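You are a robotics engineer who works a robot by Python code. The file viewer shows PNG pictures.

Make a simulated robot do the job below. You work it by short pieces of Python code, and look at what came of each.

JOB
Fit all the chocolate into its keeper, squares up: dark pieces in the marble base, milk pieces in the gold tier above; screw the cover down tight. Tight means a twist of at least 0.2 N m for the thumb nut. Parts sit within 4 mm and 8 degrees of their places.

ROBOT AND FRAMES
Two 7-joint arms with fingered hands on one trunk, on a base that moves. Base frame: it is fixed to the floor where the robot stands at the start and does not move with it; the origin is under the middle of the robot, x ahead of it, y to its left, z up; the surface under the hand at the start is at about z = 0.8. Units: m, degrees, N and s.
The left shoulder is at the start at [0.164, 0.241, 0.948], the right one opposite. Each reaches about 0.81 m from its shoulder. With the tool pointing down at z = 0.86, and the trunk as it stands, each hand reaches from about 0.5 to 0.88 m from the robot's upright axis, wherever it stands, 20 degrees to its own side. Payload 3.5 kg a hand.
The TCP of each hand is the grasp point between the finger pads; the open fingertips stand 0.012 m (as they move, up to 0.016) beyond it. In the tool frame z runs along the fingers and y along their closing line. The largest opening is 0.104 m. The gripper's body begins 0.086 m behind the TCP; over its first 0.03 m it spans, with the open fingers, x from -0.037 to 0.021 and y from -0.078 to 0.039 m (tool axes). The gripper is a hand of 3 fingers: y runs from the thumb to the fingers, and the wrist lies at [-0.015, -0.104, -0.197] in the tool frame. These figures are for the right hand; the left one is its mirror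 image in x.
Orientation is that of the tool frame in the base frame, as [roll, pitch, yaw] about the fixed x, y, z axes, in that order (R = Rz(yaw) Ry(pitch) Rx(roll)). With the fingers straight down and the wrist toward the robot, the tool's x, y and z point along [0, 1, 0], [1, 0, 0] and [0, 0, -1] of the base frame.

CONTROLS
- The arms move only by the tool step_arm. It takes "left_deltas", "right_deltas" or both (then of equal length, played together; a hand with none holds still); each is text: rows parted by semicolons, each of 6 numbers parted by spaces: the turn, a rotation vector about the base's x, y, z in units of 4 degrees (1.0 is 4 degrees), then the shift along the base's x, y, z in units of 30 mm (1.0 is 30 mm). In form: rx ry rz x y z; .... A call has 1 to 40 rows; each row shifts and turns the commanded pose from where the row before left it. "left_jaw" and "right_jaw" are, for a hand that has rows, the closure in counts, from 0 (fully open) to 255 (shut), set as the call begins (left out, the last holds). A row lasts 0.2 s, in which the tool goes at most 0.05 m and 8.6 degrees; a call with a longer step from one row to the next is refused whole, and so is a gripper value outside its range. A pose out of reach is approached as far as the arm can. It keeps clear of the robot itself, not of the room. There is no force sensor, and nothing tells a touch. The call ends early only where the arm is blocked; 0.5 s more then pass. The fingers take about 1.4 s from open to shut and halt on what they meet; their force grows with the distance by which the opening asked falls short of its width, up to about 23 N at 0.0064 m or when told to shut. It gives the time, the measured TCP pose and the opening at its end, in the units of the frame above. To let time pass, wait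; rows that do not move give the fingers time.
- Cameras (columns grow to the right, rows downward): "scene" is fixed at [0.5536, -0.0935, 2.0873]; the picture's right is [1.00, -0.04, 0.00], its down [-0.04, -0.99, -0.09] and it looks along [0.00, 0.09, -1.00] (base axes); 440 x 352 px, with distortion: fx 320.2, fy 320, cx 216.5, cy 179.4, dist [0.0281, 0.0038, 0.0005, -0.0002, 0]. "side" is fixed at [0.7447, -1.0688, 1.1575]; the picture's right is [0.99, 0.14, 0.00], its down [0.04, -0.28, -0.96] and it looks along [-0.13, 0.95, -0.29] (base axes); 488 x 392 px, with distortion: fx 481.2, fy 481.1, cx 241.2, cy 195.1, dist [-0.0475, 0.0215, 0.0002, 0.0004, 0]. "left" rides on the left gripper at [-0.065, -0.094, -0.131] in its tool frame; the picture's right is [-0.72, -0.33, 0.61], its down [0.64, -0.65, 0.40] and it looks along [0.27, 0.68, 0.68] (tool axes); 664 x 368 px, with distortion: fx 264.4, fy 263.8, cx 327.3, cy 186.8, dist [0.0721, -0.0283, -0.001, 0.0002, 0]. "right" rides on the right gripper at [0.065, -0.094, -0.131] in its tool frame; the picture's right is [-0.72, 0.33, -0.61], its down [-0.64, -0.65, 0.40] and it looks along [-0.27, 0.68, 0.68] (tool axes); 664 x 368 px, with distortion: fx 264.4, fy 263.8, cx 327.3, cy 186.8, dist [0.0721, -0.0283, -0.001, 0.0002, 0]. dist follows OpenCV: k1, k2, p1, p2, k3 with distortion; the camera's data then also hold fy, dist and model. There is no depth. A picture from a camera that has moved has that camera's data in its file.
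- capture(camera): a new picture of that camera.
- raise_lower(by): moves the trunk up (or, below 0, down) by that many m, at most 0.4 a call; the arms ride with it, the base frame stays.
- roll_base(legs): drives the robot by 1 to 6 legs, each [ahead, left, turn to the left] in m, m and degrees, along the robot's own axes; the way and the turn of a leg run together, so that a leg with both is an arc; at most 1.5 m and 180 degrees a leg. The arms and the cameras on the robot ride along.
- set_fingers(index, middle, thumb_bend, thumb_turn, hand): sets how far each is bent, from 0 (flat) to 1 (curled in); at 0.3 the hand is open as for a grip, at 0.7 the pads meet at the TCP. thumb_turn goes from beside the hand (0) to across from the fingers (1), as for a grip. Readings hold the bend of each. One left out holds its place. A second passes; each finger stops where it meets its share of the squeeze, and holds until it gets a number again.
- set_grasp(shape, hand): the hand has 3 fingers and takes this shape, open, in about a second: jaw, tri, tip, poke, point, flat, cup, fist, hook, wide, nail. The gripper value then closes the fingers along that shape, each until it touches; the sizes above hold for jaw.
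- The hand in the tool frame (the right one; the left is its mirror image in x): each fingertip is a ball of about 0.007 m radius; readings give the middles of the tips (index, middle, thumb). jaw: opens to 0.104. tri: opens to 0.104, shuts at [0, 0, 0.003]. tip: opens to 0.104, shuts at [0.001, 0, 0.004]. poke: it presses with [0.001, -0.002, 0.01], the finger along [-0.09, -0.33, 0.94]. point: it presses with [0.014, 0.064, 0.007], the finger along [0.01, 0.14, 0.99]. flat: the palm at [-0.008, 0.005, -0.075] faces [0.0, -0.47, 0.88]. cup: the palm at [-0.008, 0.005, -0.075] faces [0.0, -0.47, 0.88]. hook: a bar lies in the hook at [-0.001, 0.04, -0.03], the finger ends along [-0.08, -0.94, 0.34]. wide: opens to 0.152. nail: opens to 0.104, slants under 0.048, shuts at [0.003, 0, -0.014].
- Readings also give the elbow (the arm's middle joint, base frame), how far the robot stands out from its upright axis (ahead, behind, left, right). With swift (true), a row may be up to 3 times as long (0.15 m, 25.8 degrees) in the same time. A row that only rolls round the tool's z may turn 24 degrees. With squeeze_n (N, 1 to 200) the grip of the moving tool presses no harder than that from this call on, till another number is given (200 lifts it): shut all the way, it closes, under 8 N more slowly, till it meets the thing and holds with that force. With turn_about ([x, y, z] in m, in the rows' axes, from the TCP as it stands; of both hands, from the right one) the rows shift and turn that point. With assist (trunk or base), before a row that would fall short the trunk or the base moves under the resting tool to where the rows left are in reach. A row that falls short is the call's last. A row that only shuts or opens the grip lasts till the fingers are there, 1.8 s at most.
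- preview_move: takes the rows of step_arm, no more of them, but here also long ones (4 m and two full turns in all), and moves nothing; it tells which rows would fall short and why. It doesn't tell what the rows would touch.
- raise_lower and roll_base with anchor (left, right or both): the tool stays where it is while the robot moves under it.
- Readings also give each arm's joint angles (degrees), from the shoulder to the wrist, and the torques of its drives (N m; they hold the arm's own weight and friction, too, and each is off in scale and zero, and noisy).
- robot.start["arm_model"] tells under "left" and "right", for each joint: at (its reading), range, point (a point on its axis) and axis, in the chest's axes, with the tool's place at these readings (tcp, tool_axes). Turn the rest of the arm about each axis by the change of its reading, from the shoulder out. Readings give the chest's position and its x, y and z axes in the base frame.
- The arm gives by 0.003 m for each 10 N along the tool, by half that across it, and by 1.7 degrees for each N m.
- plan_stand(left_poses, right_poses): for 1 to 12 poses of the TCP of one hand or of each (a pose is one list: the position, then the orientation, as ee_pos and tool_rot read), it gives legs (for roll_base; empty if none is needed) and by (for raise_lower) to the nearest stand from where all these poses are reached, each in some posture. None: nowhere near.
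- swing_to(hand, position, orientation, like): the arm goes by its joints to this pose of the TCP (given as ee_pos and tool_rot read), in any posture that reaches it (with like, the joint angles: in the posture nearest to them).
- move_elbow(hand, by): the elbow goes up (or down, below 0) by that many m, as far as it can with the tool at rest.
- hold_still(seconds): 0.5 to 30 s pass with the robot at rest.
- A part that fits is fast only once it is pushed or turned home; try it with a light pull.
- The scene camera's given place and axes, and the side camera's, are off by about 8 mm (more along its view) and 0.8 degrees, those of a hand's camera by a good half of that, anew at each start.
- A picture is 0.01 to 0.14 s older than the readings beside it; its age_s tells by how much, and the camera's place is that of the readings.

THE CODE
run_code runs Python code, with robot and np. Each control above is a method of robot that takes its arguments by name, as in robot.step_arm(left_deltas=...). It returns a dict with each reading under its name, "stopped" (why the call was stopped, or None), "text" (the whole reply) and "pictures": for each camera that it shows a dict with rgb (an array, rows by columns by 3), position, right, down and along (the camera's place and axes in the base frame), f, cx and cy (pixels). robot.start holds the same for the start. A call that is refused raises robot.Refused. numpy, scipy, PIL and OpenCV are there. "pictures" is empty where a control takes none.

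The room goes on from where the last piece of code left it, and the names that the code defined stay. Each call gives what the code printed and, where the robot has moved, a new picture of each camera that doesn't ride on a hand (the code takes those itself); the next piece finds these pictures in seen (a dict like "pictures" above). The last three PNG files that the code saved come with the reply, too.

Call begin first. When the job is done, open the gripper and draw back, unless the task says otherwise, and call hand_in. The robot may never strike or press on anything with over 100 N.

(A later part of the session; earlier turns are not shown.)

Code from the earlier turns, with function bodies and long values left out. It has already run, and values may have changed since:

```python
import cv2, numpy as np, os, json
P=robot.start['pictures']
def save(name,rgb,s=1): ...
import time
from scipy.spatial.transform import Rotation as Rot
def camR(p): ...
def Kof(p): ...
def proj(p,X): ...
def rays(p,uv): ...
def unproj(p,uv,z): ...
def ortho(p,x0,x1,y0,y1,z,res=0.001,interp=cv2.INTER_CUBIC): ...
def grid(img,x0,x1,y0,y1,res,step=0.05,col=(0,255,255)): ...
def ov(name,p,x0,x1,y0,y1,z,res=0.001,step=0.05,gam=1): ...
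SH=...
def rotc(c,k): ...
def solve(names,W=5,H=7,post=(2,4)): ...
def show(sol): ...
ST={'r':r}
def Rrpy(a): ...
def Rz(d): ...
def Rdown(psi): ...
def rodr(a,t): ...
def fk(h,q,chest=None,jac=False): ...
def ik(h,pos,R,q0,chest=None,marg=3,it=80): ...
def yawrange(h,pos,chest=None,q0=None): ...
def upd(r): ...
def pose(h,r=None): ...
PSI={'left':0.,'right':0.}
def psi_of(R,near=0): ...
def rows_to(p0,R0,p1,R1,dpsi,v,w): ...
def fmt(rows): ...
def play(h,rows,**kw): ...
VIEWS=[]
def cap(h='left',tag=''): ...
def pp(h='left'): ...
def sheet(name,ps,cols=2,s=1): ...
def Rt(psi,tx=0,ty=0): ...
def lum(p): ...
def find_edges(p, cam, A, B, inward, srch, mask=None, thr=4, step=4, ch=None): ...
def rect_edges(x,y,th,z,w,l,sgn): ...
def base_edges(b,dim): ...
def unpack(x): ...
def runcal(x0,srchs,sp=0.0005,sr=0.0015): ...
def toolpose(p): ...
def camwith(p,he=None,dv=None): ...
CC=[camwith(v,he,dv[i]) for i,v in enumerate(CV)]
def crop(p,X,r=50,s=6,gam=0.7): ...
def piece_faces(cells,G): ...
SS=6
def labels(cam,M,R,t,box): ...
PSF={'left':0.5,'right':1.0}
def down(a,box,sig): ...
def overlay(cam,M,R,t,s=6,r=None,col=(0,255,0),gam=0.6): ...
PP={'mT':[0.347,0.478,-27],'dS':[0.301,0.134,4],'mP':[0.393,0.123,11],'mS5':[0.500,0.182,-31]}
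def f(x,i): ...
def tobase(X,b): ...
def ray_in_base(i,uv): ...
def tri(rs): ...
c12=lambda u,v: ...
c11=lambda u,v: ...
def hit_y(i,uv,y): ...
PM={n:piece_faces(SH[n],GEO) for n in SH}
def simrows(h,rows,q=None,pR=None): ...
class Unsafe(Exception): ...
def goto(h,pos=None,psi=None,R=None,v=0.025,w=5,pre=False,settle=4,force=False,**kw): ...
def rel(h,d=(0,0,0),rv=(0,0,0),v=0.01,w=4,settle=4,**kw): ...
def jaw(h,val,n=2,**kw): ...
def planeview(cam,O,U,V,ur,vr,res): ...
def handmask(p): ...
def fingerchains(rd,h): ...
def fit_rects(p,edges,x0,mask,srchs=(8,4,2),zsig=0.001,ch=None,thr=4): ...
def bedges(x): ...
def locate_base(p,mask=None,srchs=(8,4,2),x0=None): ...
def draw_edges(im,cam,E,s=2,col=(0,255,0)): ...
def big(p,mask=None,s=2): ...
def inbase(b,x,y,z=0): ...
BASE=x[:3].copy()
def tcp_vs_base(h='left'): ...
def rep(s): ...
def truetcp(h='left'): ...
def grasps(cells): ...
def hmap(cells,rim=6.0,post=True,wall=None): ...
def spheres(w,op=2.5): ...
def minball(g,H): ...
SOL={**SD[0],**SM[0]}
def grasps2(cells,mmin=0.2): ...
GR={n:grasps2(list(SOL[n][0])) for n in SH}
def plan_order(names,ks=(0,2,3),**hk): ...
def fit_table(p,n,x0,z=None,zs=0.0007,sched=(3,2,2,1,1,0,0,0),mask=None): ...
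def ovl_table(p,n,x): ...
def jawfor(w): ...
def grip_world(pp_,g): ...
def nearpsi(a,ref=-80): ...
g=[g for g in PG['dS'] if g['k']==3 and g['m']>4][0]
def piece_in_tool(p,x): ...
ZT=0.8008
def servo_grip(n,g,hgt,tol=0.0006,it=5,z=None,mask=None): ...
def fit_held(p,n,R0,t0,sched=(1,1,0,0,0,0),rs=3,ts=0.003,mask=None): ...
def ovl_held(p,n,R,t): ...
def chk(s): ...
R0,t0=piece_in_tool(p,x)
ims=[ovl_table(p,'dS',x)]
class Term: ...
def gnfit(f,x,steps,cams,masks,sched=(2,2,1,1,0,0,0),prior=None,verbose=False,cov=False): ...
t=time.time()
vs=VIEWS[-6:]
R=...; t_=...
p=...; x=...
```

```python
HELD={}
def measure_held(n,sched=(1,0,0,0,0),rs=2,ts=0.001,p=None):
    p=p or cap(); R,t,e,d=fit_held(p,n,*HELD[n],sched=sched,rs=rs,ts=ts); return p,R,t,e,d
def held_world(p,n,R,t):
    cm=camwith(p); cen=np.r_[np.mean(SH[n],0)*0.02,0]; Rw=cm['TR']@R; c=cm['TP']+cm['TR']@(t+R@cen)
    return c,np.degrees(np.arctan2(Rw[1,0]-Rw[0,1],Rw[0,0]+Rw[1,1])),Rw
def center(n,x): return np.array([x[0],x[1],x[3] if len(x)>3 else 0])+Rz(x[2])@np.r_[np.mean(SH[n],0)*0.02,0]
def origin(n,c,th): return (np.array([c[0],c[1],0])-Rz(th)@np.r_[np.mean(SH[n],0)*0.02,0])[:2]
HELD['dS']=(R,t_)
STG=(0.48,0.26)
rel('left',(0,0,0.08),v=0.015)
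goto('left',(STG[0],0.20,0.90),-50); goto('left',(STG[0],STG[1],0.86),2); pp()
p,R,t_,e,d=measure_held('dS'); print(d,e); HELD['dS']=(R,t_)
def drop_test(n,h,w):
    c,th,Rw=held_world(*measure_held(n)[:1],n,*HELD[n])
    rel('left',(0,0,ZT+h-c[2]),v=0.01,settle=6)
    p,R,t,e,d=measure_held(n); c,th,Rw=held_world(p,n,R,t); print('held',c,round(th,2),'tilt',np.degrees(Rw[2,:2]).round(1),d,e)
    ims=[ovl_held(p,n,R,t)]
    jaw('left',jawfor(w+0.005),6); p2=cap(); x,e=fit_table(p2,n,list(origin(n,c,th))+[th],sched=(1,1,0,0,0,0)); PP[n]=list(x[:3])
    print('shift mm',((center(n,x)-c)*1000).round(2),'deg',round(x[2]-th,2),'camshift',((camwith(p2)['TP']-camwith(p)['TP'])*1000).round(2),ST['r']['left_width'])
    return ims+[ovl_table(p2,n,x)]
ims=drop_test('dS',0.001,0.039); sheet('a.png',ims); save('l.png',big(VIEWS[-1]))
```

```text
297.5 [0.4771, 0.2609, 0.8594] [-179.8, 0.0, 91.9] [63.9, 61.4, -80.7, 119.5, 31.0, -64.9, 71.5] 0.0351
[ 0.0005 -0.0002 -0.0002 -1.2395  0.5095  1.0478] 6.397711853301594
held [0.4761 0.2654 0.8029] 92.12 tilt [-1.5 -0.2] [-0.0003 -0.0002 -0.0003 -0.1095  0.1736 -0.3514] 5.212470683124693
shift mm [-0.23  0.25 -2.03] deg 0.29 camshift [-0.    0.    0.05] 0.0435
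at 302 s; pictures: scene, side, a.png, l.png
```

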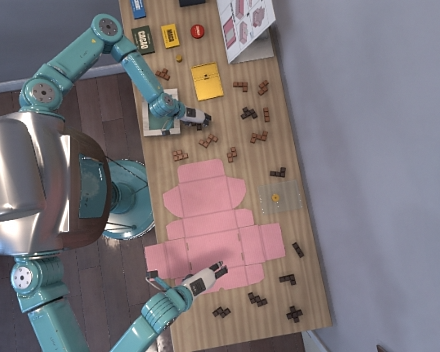

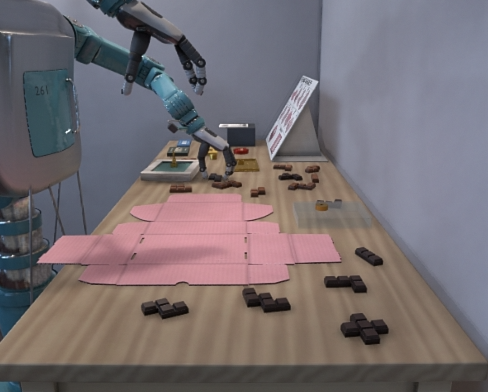

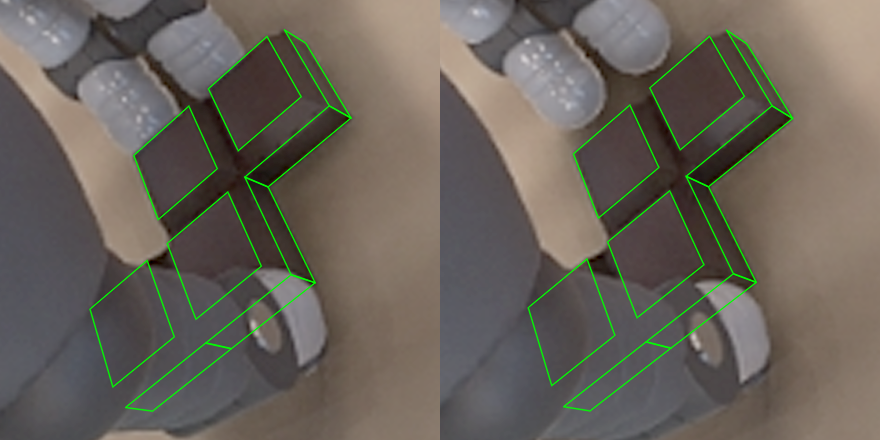

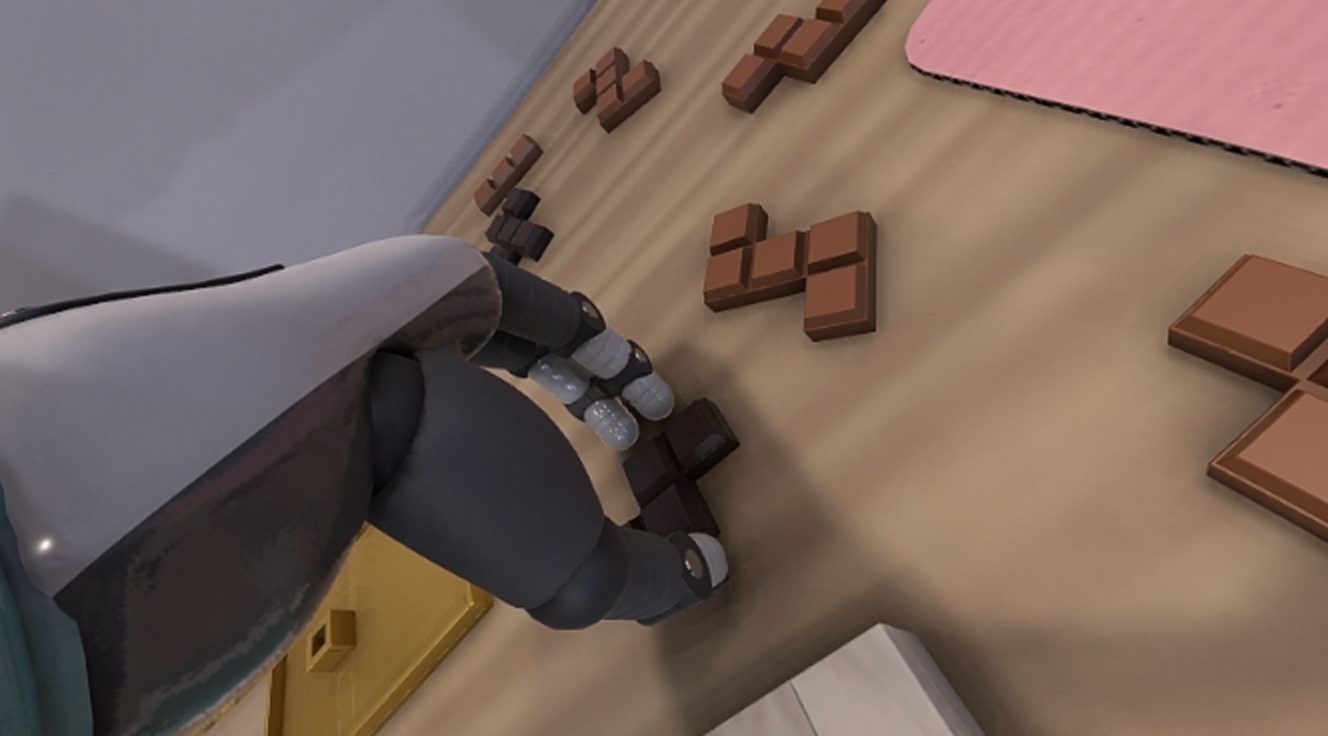

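```python
def targets(n):
    out=[]
    for k in range(4):
        c=rotc(SH[n],k); S=SOL[n][0]; d=np.min(list(S),0)-np.min(c,0)
        if frozenset((x+d[0],y+d[1]) for x,y in c)==S: out.append((k,d))
    return out
def tray_grip(n,k,t): return next(g for g in GR[n] if g['k']==k and g['t']==t)
def piece_grips(n,gt):
    return [dict(gt,k=(gt['k']-kk)%4,c=(Rz(-90*kk)@np.r_[gt['c']-20*d,0])[:2],tgt=(kk,d),kt=gt['k']) for kk,d in targets(n)]
ZTR=0.905
def transit(xy,psi,h='left',z=ZTR,**kw):
    p,_=pose(h)
    if p[2]<z-0.004: rel(h,(0,0,z-p[2]),v=0.015,settle=2)
    return goto(h,(xy[0],xy[1],z),psi,**kw)
def pick(n,g,psi,z=None,sq=5):
    zz=ZT if z is None else z
    c,a=grip_world(PP[n],g); psi=nearpsi(a,psi)
    transit(c,psi,left_jaw=jawfor(g['w']/1000+0.016))
    goto('left',(c[0],c[1],zz+0.05),psi,v=0.015)
    p=cap(); x,e=fit_table(p,n,PP[n],z=zz,sched=(3,3,2,2,1,1,0,0)); print('seen',x,round(e,1),'moved',((x[:2]-PP[n][:2])*1000).round(1))
    if e>9: save('a.png',ovl_table(p,n,x)); raise Unsafe('bad fit')
    PP[n]=list(x[:3]); c,a=grip_world(x,g); c[2]=x[3]+0.026; cm=camwith(p)
    rel('left',c-cm['TP'],np.degrees(Rot.from_matrix(Rdown(a)@cm['TR'].T).as_rotvec()),v=0.01)
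    servo_grip(n,g,0.017,tol=0.003,it=2,z=zz)
    p,x=servo_grip(n,g,0.0116,tol=0.0005,it=6,z=zz); HELD[n]=piece_in_tool(p,x); ims=[ovl_table(p,n,x)]
    r=jaw('left',255,12,squeeze_n=sq); w0=r['left_width']
    r=rel('left',(0,0,0.004),v=0.002); w1=r['left_width']; print('width',w0,w1)
    p,R,t,e,d=measure_held(n,sched=(2,1,1,0,0,0),ts=0.002); print('in hand',(d[:3]*1000).round(2),d[3:].round(1),round(e,1)); ims.append(ovl_held(p,n,R,t))
    if abs(w1*1000-(g['w']-3))>3.5 or d[2]>0.002: sheet('a.png',ims); raise Unsafe('grip')
    HELD[n]=(R,t); ST['g']=g; ST['obs']=[p]
    for dz in(0.02,0.03):
        rel('left',(0,0,dz),v=0.01); p,R,t,e,d=measure_held(n); print('in hand',(d[:3]*1000).round(2),d[3:].round(1),round(e,1)); ST['obs'].append(p)
    ims.append(ovl_held(p,n,R,t)); sheet('a.png',ims,3)
def refit_held(n,ps,rs=2,ts=0.001):
    R0,t0=HELD[n]; cams=[camwith(p) for p in ps]; cen=np.r_[np.mean(SH[n],0)*0.02,0.005]
    def inh(x):
        R=Rot.from_rotvec(np.radians(x[3:])).as_matrix()@R0; return R,t0+R0@cen+x[:3]-R@cen
    def f(x,i):
        R,t=inh(x); return PM[n],cams[i]['TR']@R,cams[i]['TP']+cams[i]['TR']@t
    x,e=gnfit(f,np.zeros(6),[1.5e-4]*3+[0.5,0.5,0.3],cams,[handmask(p) for p in ps],sched=(0,0,0,0),prior=[ts]*3+[rs]*3)
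    HELD[n]=inh(x); print('joint refit',(x[:3]*1000).round(2),x[3:].round(2),round(e,1),'tilt in tool',np.degrees(HELD[n][0][2,:2]).round(1),'z',round((HELD[n][1]+HELD[n][0]@(cen-[0,0,0.005]))[2]*1000,2))
gs=piece_grips('dS',tray_grip('dS',3,80))
for g in gs: print(g,grip_world(PP['dS'],g))
g=min(gs,key=lambda g:abs(nearpsi(grip_world(PP['dS'],g)[1])+80))
rel('left',(0,0,0.03))
pick('dS',g,-88); refit_held('dS',ST['obs'])
```

```text
{'k': 2, 't': np.float64(80.0), 'w': np.float64(39.0), 'm': np.float64(0.29999999999999716), 'off': np.float64(10.0), 'c': array([10.,  0.]), 'tgt': (1, array([4, 3])), 'kt': 3} (array([0.4862, 0.2561, 0.    ]), np.float64(272.4108556997335))
{'k': 0, 't': np.float64(80.0), 'w': np.float64(39.0), 'm': np.float64(0.29999999999999716), 'off': np.float64(10.0), 'c': array([30., 20.]), 'tgt': (3, array([3, 5])), 'kt': 3} (array([0.4654, 0.2752, 0.    ]), np.float64(92.41085569973345))
seen [ 0.4866  0.2458 92.2952  0.8004] 5.8 moved [-0.1 -0.3]
servo 1 [-1.  -0.7 -1. ] [ 0.  -0.   0.1] 5.8
servo 1 [ 0.   0.4 -0.1] [-0.1  0.1 -0.4] 5.9
width 0.0333 0.0334
in hand [-0.25 -1.36  0.08] [ 0.2 -0.1 -0.4] 6.4
in hand [0.28 0.45 0.68] [-0.2  0.2  0.1] 6.1
in hand [0.13 0.14 0.35] [ 0.1  0.3 -0. ] 6.7
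joint refit [0.1  0.11 0.26] [ 0.07  0.1  -0.06] 6.4 tilt in tool [-0.2 -0.1] z 12.08
at 322 s; pictures: scene, side, a.png
```

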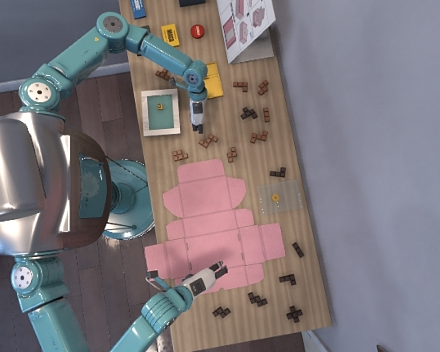

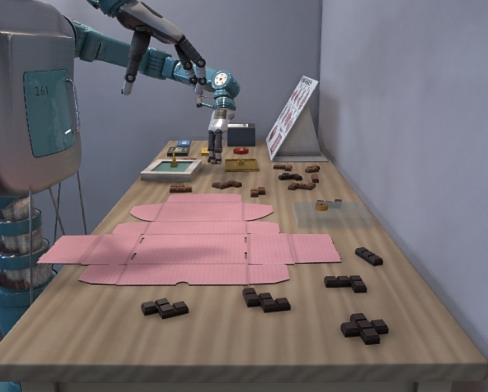

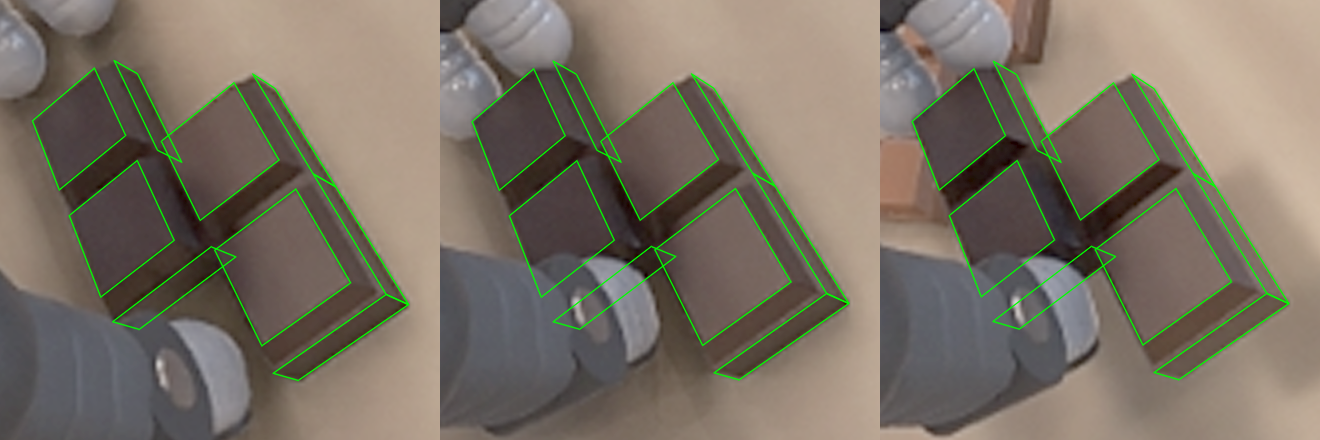

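```python
PLACED={}   # name -> (x,y,th) of the piece's origin in the tray frame (m, deg)
def silhouette(m,cam,M,R,t,zmin=None,dil=2):
    V=M['V'].copy()
    if zmin is not None: V[...,2]=np.maximum(V[...,2],zmin)
    uv=proj(cam,V@R.T+t); o=np.zeros_like(m)
    for q in uv:
        if q.min()>-3000: cv2.fillConvexPoly(o,np.round(q).astype(np.int32),1)
    if dil: o=cv2.dilate(o,np.ones((2*dil+1,2*dil+1),np.uint8))
    return m|o
def postmask(m,cam,b,z0=0.8205):
    o=np.zeros_like(m)
    for hw,za,zb in((0.0095,z0,0.832),(0.005,0.832,0.846),(0.0035,0.846,0.875)):
        if zb<=z0: continue
        X=np.array([inbase(b,sx*hw,0.02+sy*hw,z) for sx in(-1,1) for sy in(-1,1) for z in(za,zb)])
        cv2.fillConvexPoly(o,cv2.convexHull(np.round(proj(cam,X)).astype(np.int32)),1)
    return m|cv2.dilate(o,np.ones((5,5),np.uint8))
class Tray: pass
TB=Tray(); TB.zf=0.8206; TB.name='base'; TB.pre='d'
def tray_pose(T,b,q): return Rz(b[2]+q[2]),inbase(b,q[0],q[1],T.zf+b[3])
def scene_mask(p,T,b,held=None,skip=None,zmin=0.006):
    cam=camwith(p); m=postmask(handmask(p),cam,b)
    for n,q in PLACED.items():
        if n!=skip and n[0]==T.pre: m=silhouette(m,cam,PM[n],*tray_pose(T,b,q),zmin=zmin,dil=1)
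    if held: m=silhouette(m,cam,PM[held],cam['TR']@HELD[held][0],cam['TP']+cam['TR']@HELD[held][1],dil=3)
    return m
def see_base(p,held=None,srchs=(5,3,2)):
    global BASE
    m=scene_mask(p,TB,np.r_[BASE,0],held); x,e,n=locate_base(p,m,srchs)
    if e>0.25 or sum(n)<80: save('l.png',draw_edges(big(p,m),camwith(p),bedges(x))); raise Unsafe('base fit %s %s %s'%(x,e,n))
    return x
TB.see=see_base
def tgt_pose(n,g,bias=(0,0)):
    kk,d=g['tgt']; return np.array([(d[0]-2)*0.02+bias[0],(d[1]-3)*0.02+bias[1],90.*kk])
def held_err(p,T,n,q,zb):
    b=T.see(p,n); R,t=tray_pose(T,b,q); cen=np.r_[np.mean(SH[n],0)*0.02,0]
    c,th,Rw=held_world(p,n,*HELD[n]); d=t+R@cen+[0,0,zb]-c; dth=(b[2]+q[2]-th+180)%360-180
    return d,dth,c,Rw,b
def servo_tray(T,n,q,zb,tol=0.0003,ztol=0.0006,atol=0.3,it=12,level=True):
    for k in range(it):
        p=cap(); d,dth,c,Rw,b=held_err(p,T,n,q,zb); cm=camwith(p)
        up=Rw[:,2]; tl=np.degrees(np.cross(up,[0,0,1])) if level else np.zeros(3)
        if np.linalg.norm(tl)<1.0: tl=tl*0
        if np.abs(d[:2]).max()<tol and abs(d[2])<ztol and abs(dth)<atol: break
        if k==it-1: break
        if np.linalg.norm(d[:2])>0.012: raise Unsafe('servo %s'%d)
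        rv=np.array([tl[0]*0.7,tl[1]*0.7,dth*(1 if abs(dth)>1 else 0.7)]); gain=np.where(np.abs(d)>0.0015,1,0.65)
        arm=c-cm['TP']; rel('left',d*gain-np.cross(np.radians(rv),arm),rv,v=0.005,settle=4)
    print('tray servo z=%.1f'%(zb*1000),k,(d*1000).round(2),round(dth,2),'tilt',np.degrees(up[:2]).round(1)); return p,b
def tray_view(p,T,b,held=None,q=None,s=4):
    cam=camwith(p); im=big(p,s=s); im=(255*(im/255.)**0.65).astype(np.uint8)
    def dr(M,R,t,col):
        V=M['V']@R.T+t; uv=(proj(cam,V)+.5)*s-.5
        for i in np.where(M['cl']>=9)[0]: cv2.polylines(im,[np.round(uv[i]*16).astype(np.int32)],True,col,1,cv2.LINE_AA,4)
    for n,qq in PLACED.items():
        if n[0]==T.pre: dr(PM[n],*tray_pose(T,b,qq),(0,255,255))
    if held: dr(PM[held],cam['TR']@HELD[held][0],cam['TP']+cam['TR']@HELD[held][1],(0,255,0))
    E=rect_edges(b[0],b[1],b[2],T.zf+b[3]+0.006,0.101,0.141,1); draw_edges(im,cam,E,s,(255,255,0))
    uv=proj(cam,np.array([e[0] for e in E]))*s; a=np.maximum(uv.min(0)-60,0).astype(int); c=(uv.max(0)+60).astype(int)
    return im[a[1]:c[1],a[0]:c[0]]
def hover(T,n,psi=None,bias=(0,0),z1=0.016):
    global BASE
    g=ST['g']; q=tgt_pose(n,g,bias); b=np.r_[BASE,0] if T is TB else np.r_[T.pose,0]
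    R,t=tray_pose(T,b,q); a=nearpsi(b[2]+90*g['kt'],-60 if psi is None else psi)
    tcp=t-Rdown(a)@HELD[n][1]
    transit(tcp,a)
    p=cap(); b=T.see(p,n,srchs=(10,6,3,2)); print('tray',b)
    if T is TB: BASE=b[:3].copy()
    else: T.pose=b[:3].copy()
    servo_tray(T,n,q,0.068,tol=0.002,ztol=0.004,atol=1,it=3)
    servo_tray(T,n,q,0.034,tol=0.001,ztol=0.002,atol=0.6,it=3)
    p,R,t,e,d=measure_held(n,p=VIEWS[-1]); print('in hand',(d[:3]*1000).round(2),d[3:].round(1),round(e,1))
    p,b=servo_tray(T,n,q,z1,tol=0.0005,ztol=0.001,it=5)
    _,R,t,e,d=measure_held(n,p=p); print('in hand',(d[:3]*1000).round(2),d[3:].round(1),round(e,1))
    save('t.png',tray_view(p,T,b,n)); ST['q']=q
hover(TB,'dS'); pp()
```

```text
tray [0.3346 0.3105 2.0873 0.0009]
tray servo z=68.0 0 [-0.28 -0.56 -3.67] -0.28 tilt [ 0.3 -0.2]
tray servo z=34.0 1 [ 0.1  -0.62  0.74] 0.24 tilt [ 0.2 -0.4]
in hand [0.21 0.23 0.42] [-0.1  0.1  0.3] 6.9
tray servo z=16.0 3 [-0.08  0.39  0.17] -0.26 tilt [ 0.3 -0.3]
in hand [0.38 0.55 0.87] [-0.4  0.4  0.2] 7.3
331.8 [0.3728, 0.3211, 0.8483] [-179.9, 0.3, 2.3] [62.7, 76.6, -80.3, 104.2, 114.9, -54.5, -77.3] 0.0334
at 332 s; pictures: scene, side, t.png
```

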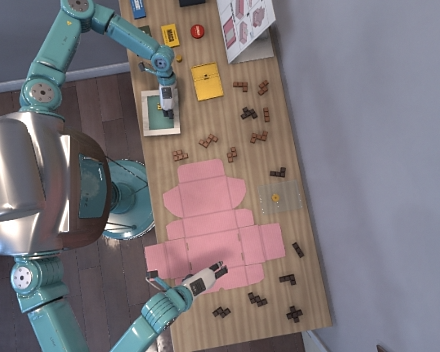

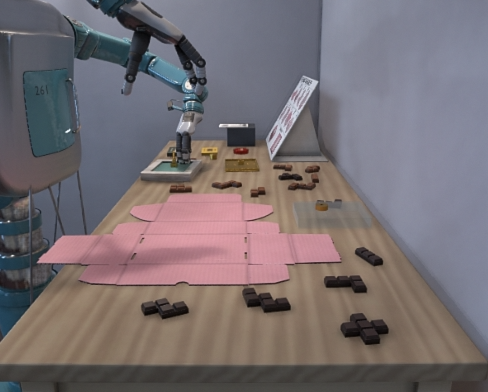

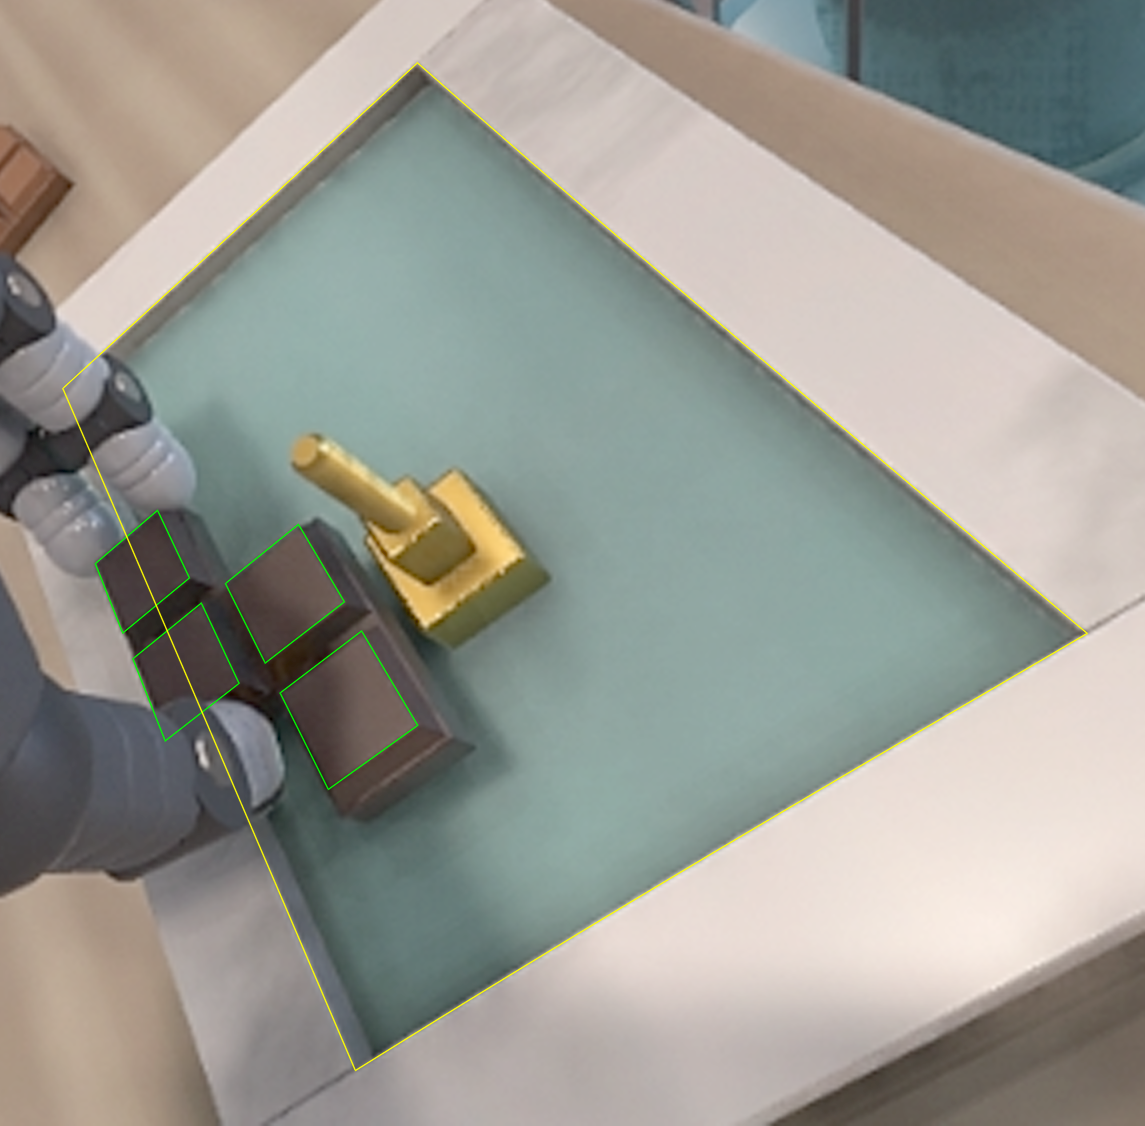

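```python
def fit_in_tray(p,T,b,n,q0,free=False,sched=(1,1,0,0,0,0)):
    cam=camwith(p); m=postmask(handmask(p),cam,b)
    def f(x,i):
        R,t=tray_pose(T,b,x); return PM[n],R,t
    x,e=gnfit(f,q0,[1.5e-4,1.5e-4,0.3],[cam],[m],sched=sched,prior=[0.003,0.003,5])
    return x,e
def qerr(n,q,q0):
    cen=np.r_[np.mean(SH[n],0)*0.02,0]
    return np.r_[((q[:2]+(Rz(q[2])@cen)[:2])-(q0[:2]+(Rz(q0[2])@cen)[:2]))*1000,q[2]-q0[2]].round(2)
def lower(T,n,zrel,tol=0.0003,steps=None):
    q=ST['q']
    for zb in (steps or ([0.0125] if zrel<0.009 else [])+([0.008] if zrel<0.004 else [])):
        servo_tray(T,n,q,zb,tol=0.0004,ztol=0.001,it=6)
    p,b=servo_tray(T,n,q,zrel,tol=tol,ztol=0.0005,it=14)
    _,R,t,e,d=measure_held(n,p=p); print('in hand',(d[:3]*1000).round(2),d[3:].round(1),round(e,1),ST['r']['left_joint torques'])
    ST['tv']=tray_view(p,T,b,n); save('t.png',ST['tv'])
def release(T,n,extra=0.005):
    q=ST['q']; g=ST['g']
    jaw('left',jawfor(g['w']/1000+extra),5); PLACED[n]=q.copy()
    p=cap(); b=T.see(p); x,e=fit_in_tray(p,T,b,n,q); print('released',qerr(n,x,q),round(e,1))
    rel('left',(0,0,0.012),v=0.004,settle=1); rel('left',(0,0,0.055),v=0.015)
    p=cap(); b=T.see(p); x,e=fit_in_tray(p,T,b,n,q); print('from above',qerr(n,x,q),round(e,1)); PLACED[n]=x
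    save('u.png',tray_view(p,T,b))
lower(TB,'dS',0.0056); release(TB,'dS')
```

```text
tray servo z=12.5 2 [-0.09  0.28  0.3 ] 0.26 tilt [ 0.3 -0.4]
tray servo z=5.6 13 [-0.42  0.   -0.09] 0.23 tilt [ 0.1 -0.2]
in hand [ 0.01 -0.04  0.15] [-0.2 -0.3  0.2] 9.3 [8.4, 5.38, 6.81, 0.98, 0.63, 0.1, 0.13]
released [ 0.69  0.2  -0.1 ] 7.5
from above [ 0.55  0.16 -0.34] 8.0
at 353 s; pictures: scene, side, t.png, u.png
```

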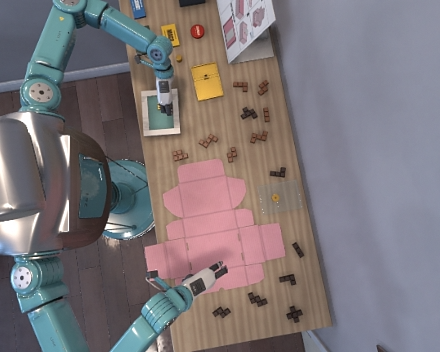

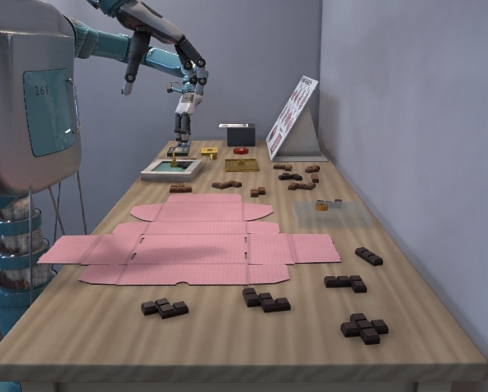

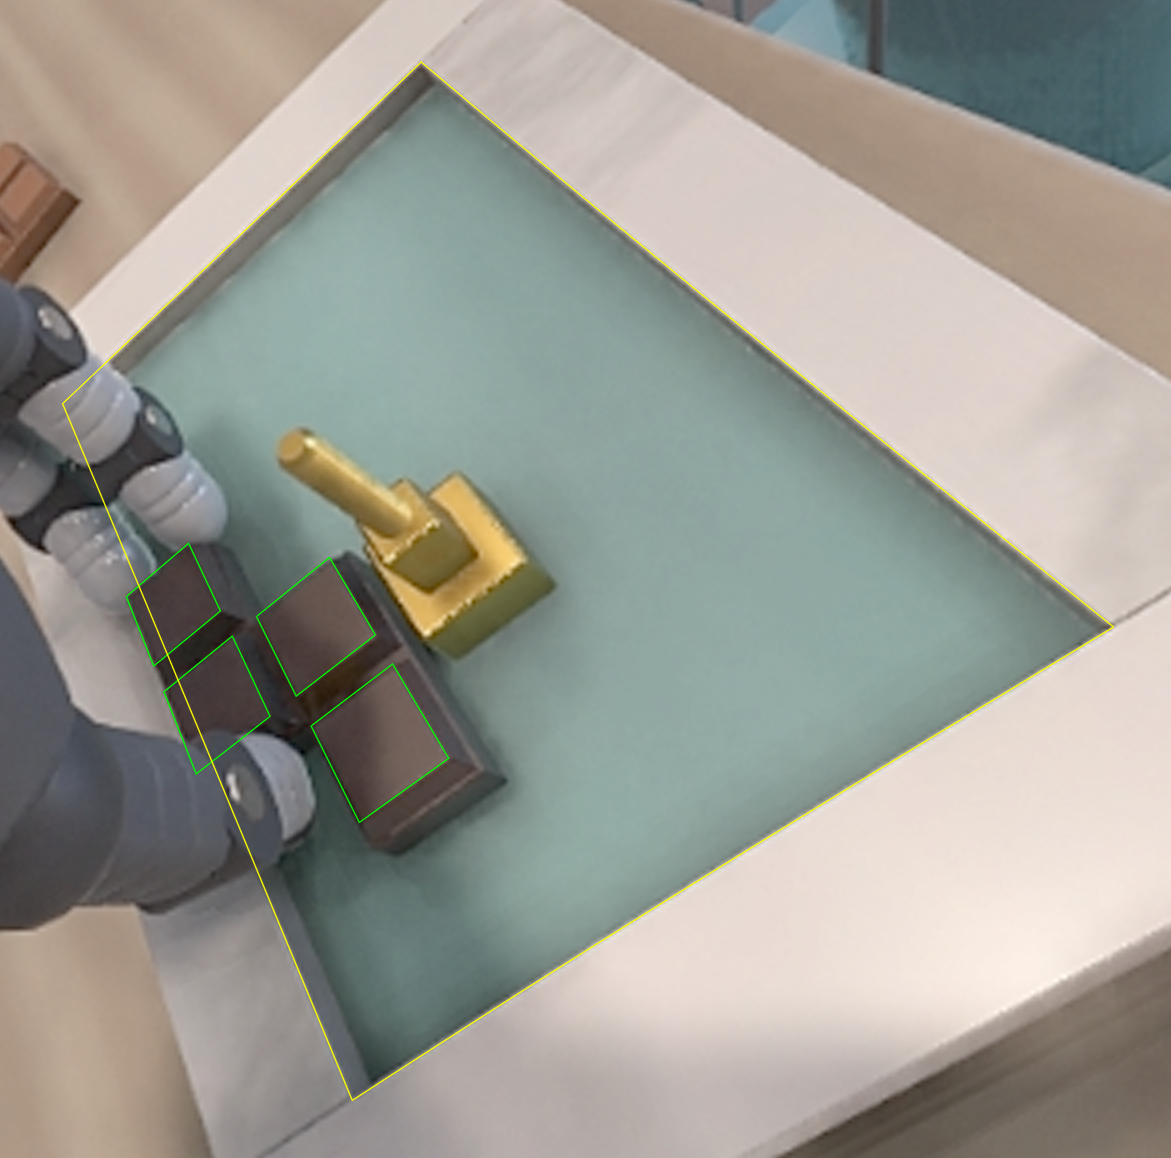

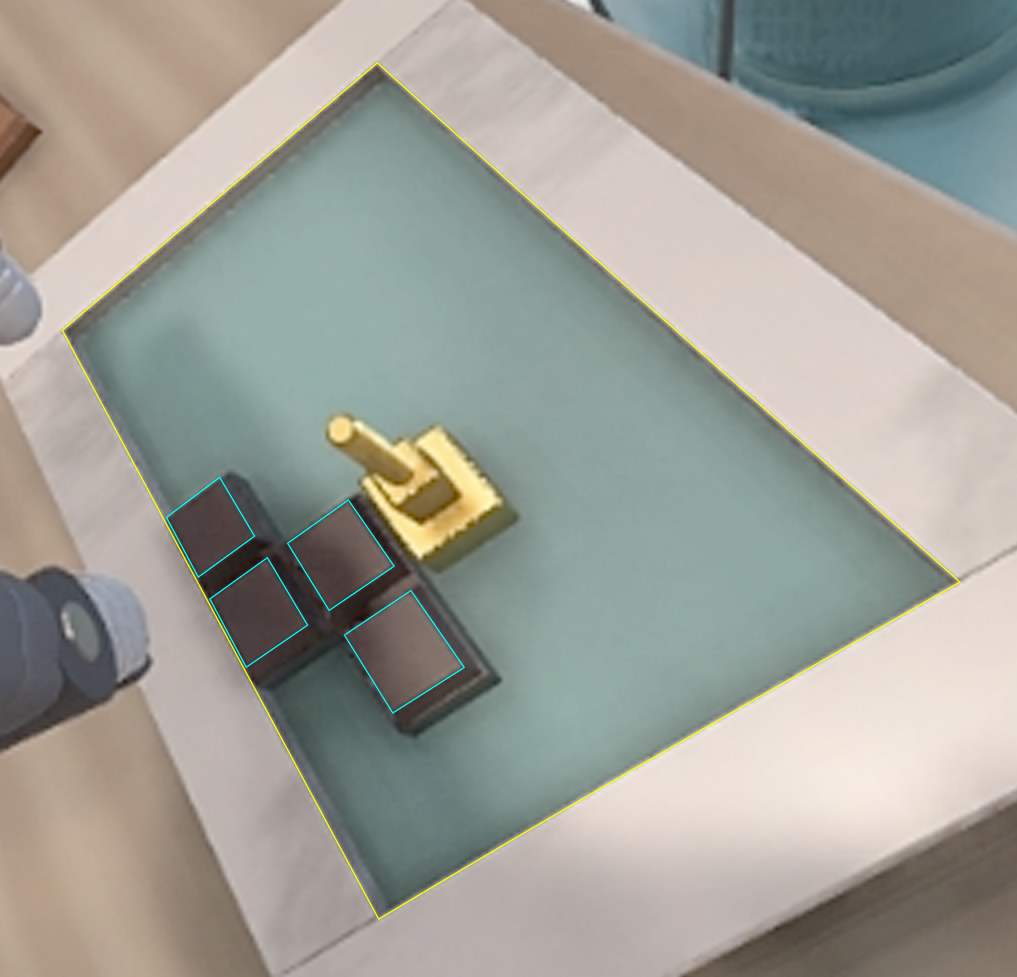

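```python
HD=7.6
def uv2xy(u,v): return (Rz(HD)@[u,v,0])[:2]
def xy2uv(x,y): return (Rz(-HD)@[x,y,0])[:2]
def rob(): return np.array(ST['r']['robot x, y, heading'])
def rob2w(a,l,z): r=rob(); return np.array([r[0],r[1],0])+Rz(r[2])@[a,l,z]
def drive(u,v,hd=HD):
    r=rob(); legs=[]; dh=hd-r[2]
    if abs(dh)>1: legs.append([0,0,float(dh)])
    else: hd=r[2]
    d=Rz(-hd)@np.r_[uv2xy(u,v)-r[:2],0]
    if np.linalg.norm(d)>0.008: legs.append([float(d[0]),float(d[1]),0])
    if legs: upd(robot.roll_base(legs=legs))
    for h in PSI: PSI[h]=psi_of(pose(h)[1],PSI[h])
    print('stand',xy2uv(*rob()[:2]),rob()[2])
def trunk(): return -ST['r']['trunk travel left (down, up)'][0]-0.05
transit((0.50,0.27),-40,z=0.97); goto('left',(0.52,0.25,1.0),0); pp()
print(goto('right',(0.45,-0.25,1.33),10,pre=True))
goto('right',(0.45,-0.25,1.33),10); pp('right')
p=cap('right'); save('r.png',p['rgb'],2)
v=CC[11]; save('a.png',ov(None,CC[10],-1.2,1.2,-2.6,0.4,0.0,0.003,0.25))
```

```text
360.2 [0.5216, 0.2519, 0.9991] [-179.9, 0.1, 89.8] [85.4, 58.9, -76.9, 116.9, 54.4, -75.4, 59.6] 0.0432
(True, np.float64(3.7), np.float64(15.0), array([ 137.,   51.,  -78.,   96.,  -82.,  100., -141.]), 'every row is in reach')
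363.1 [0.4508, -0.2472, 1.3277] [179.8, -0.1, 99.5] [136.3, 50.3, -76.6, 95.8, -82.9, 100.6, -140.6] 0.1037
at 363 s; pictures: scene, side, r.png, a.png
```

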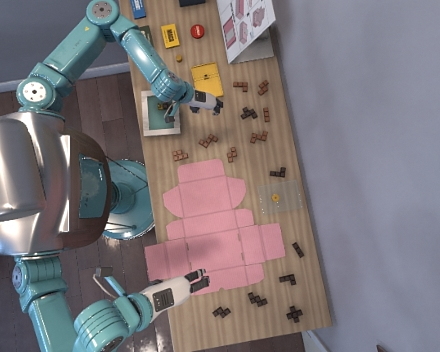

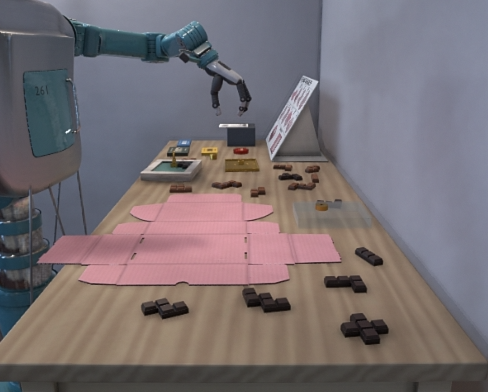

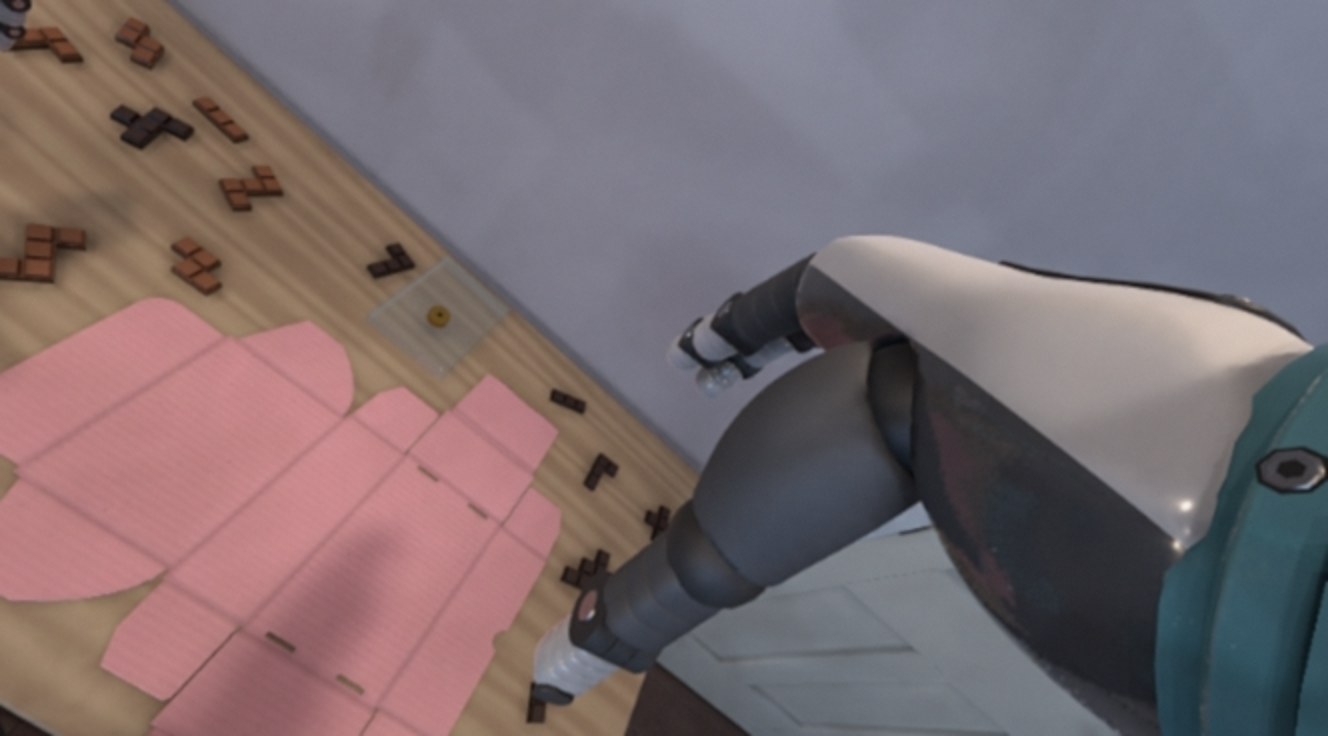

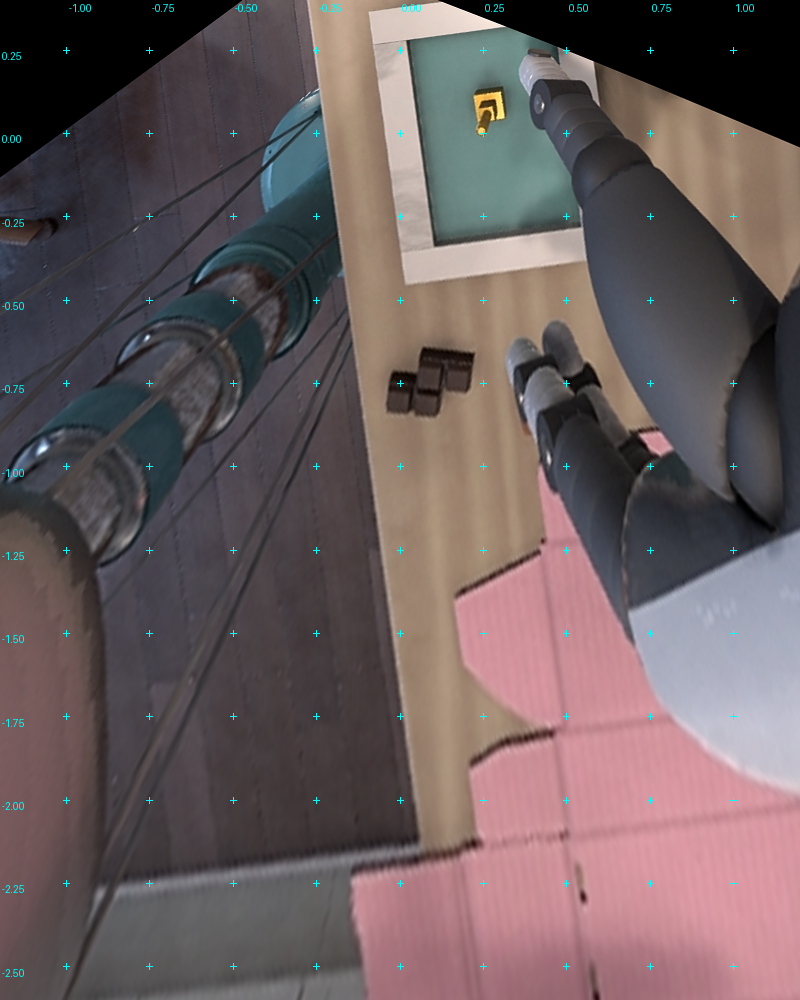

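```python
a=planeview(P['side'],np.array([0,-0.0,0]),np.array([1.,0,0]),np.array([0,0,1.]),(0.0,0.40),(0.5,1.2),0.0008)
def pv(cam,y):
    us=np.arange(0,0.4,0.0008); vs=np.arange(1.2,0.5,-0.0008); A,B=np.meshgrid(us,vs)
    uv=proj(cam,np.stack([A,A*0+y,B],-1)).astype(np.float32)
    o=cv2.remap(np.ascontiguousarray(cam['rgb']),uv[...,0],uv[...,1],cv2.INTER_CUBIC); return grid((255*(o/255.)**0.7).astype(np.uint8),0,0.4,0.5,1.2,0.0008,0.05)
save('a.png',np.hstack([pv(P['side'],0),pv(seen['side'],0)]))
ov('b.png',seen['scene'],0.1,1.0,-0.7,0.1,0.8,0.001)
ov('c.png',camwith(p),0.3,1.0,-0.6,0.1,0.805,0.0008)
```

```text
at 363 s; pictures: a.png, b.png, c.png
```

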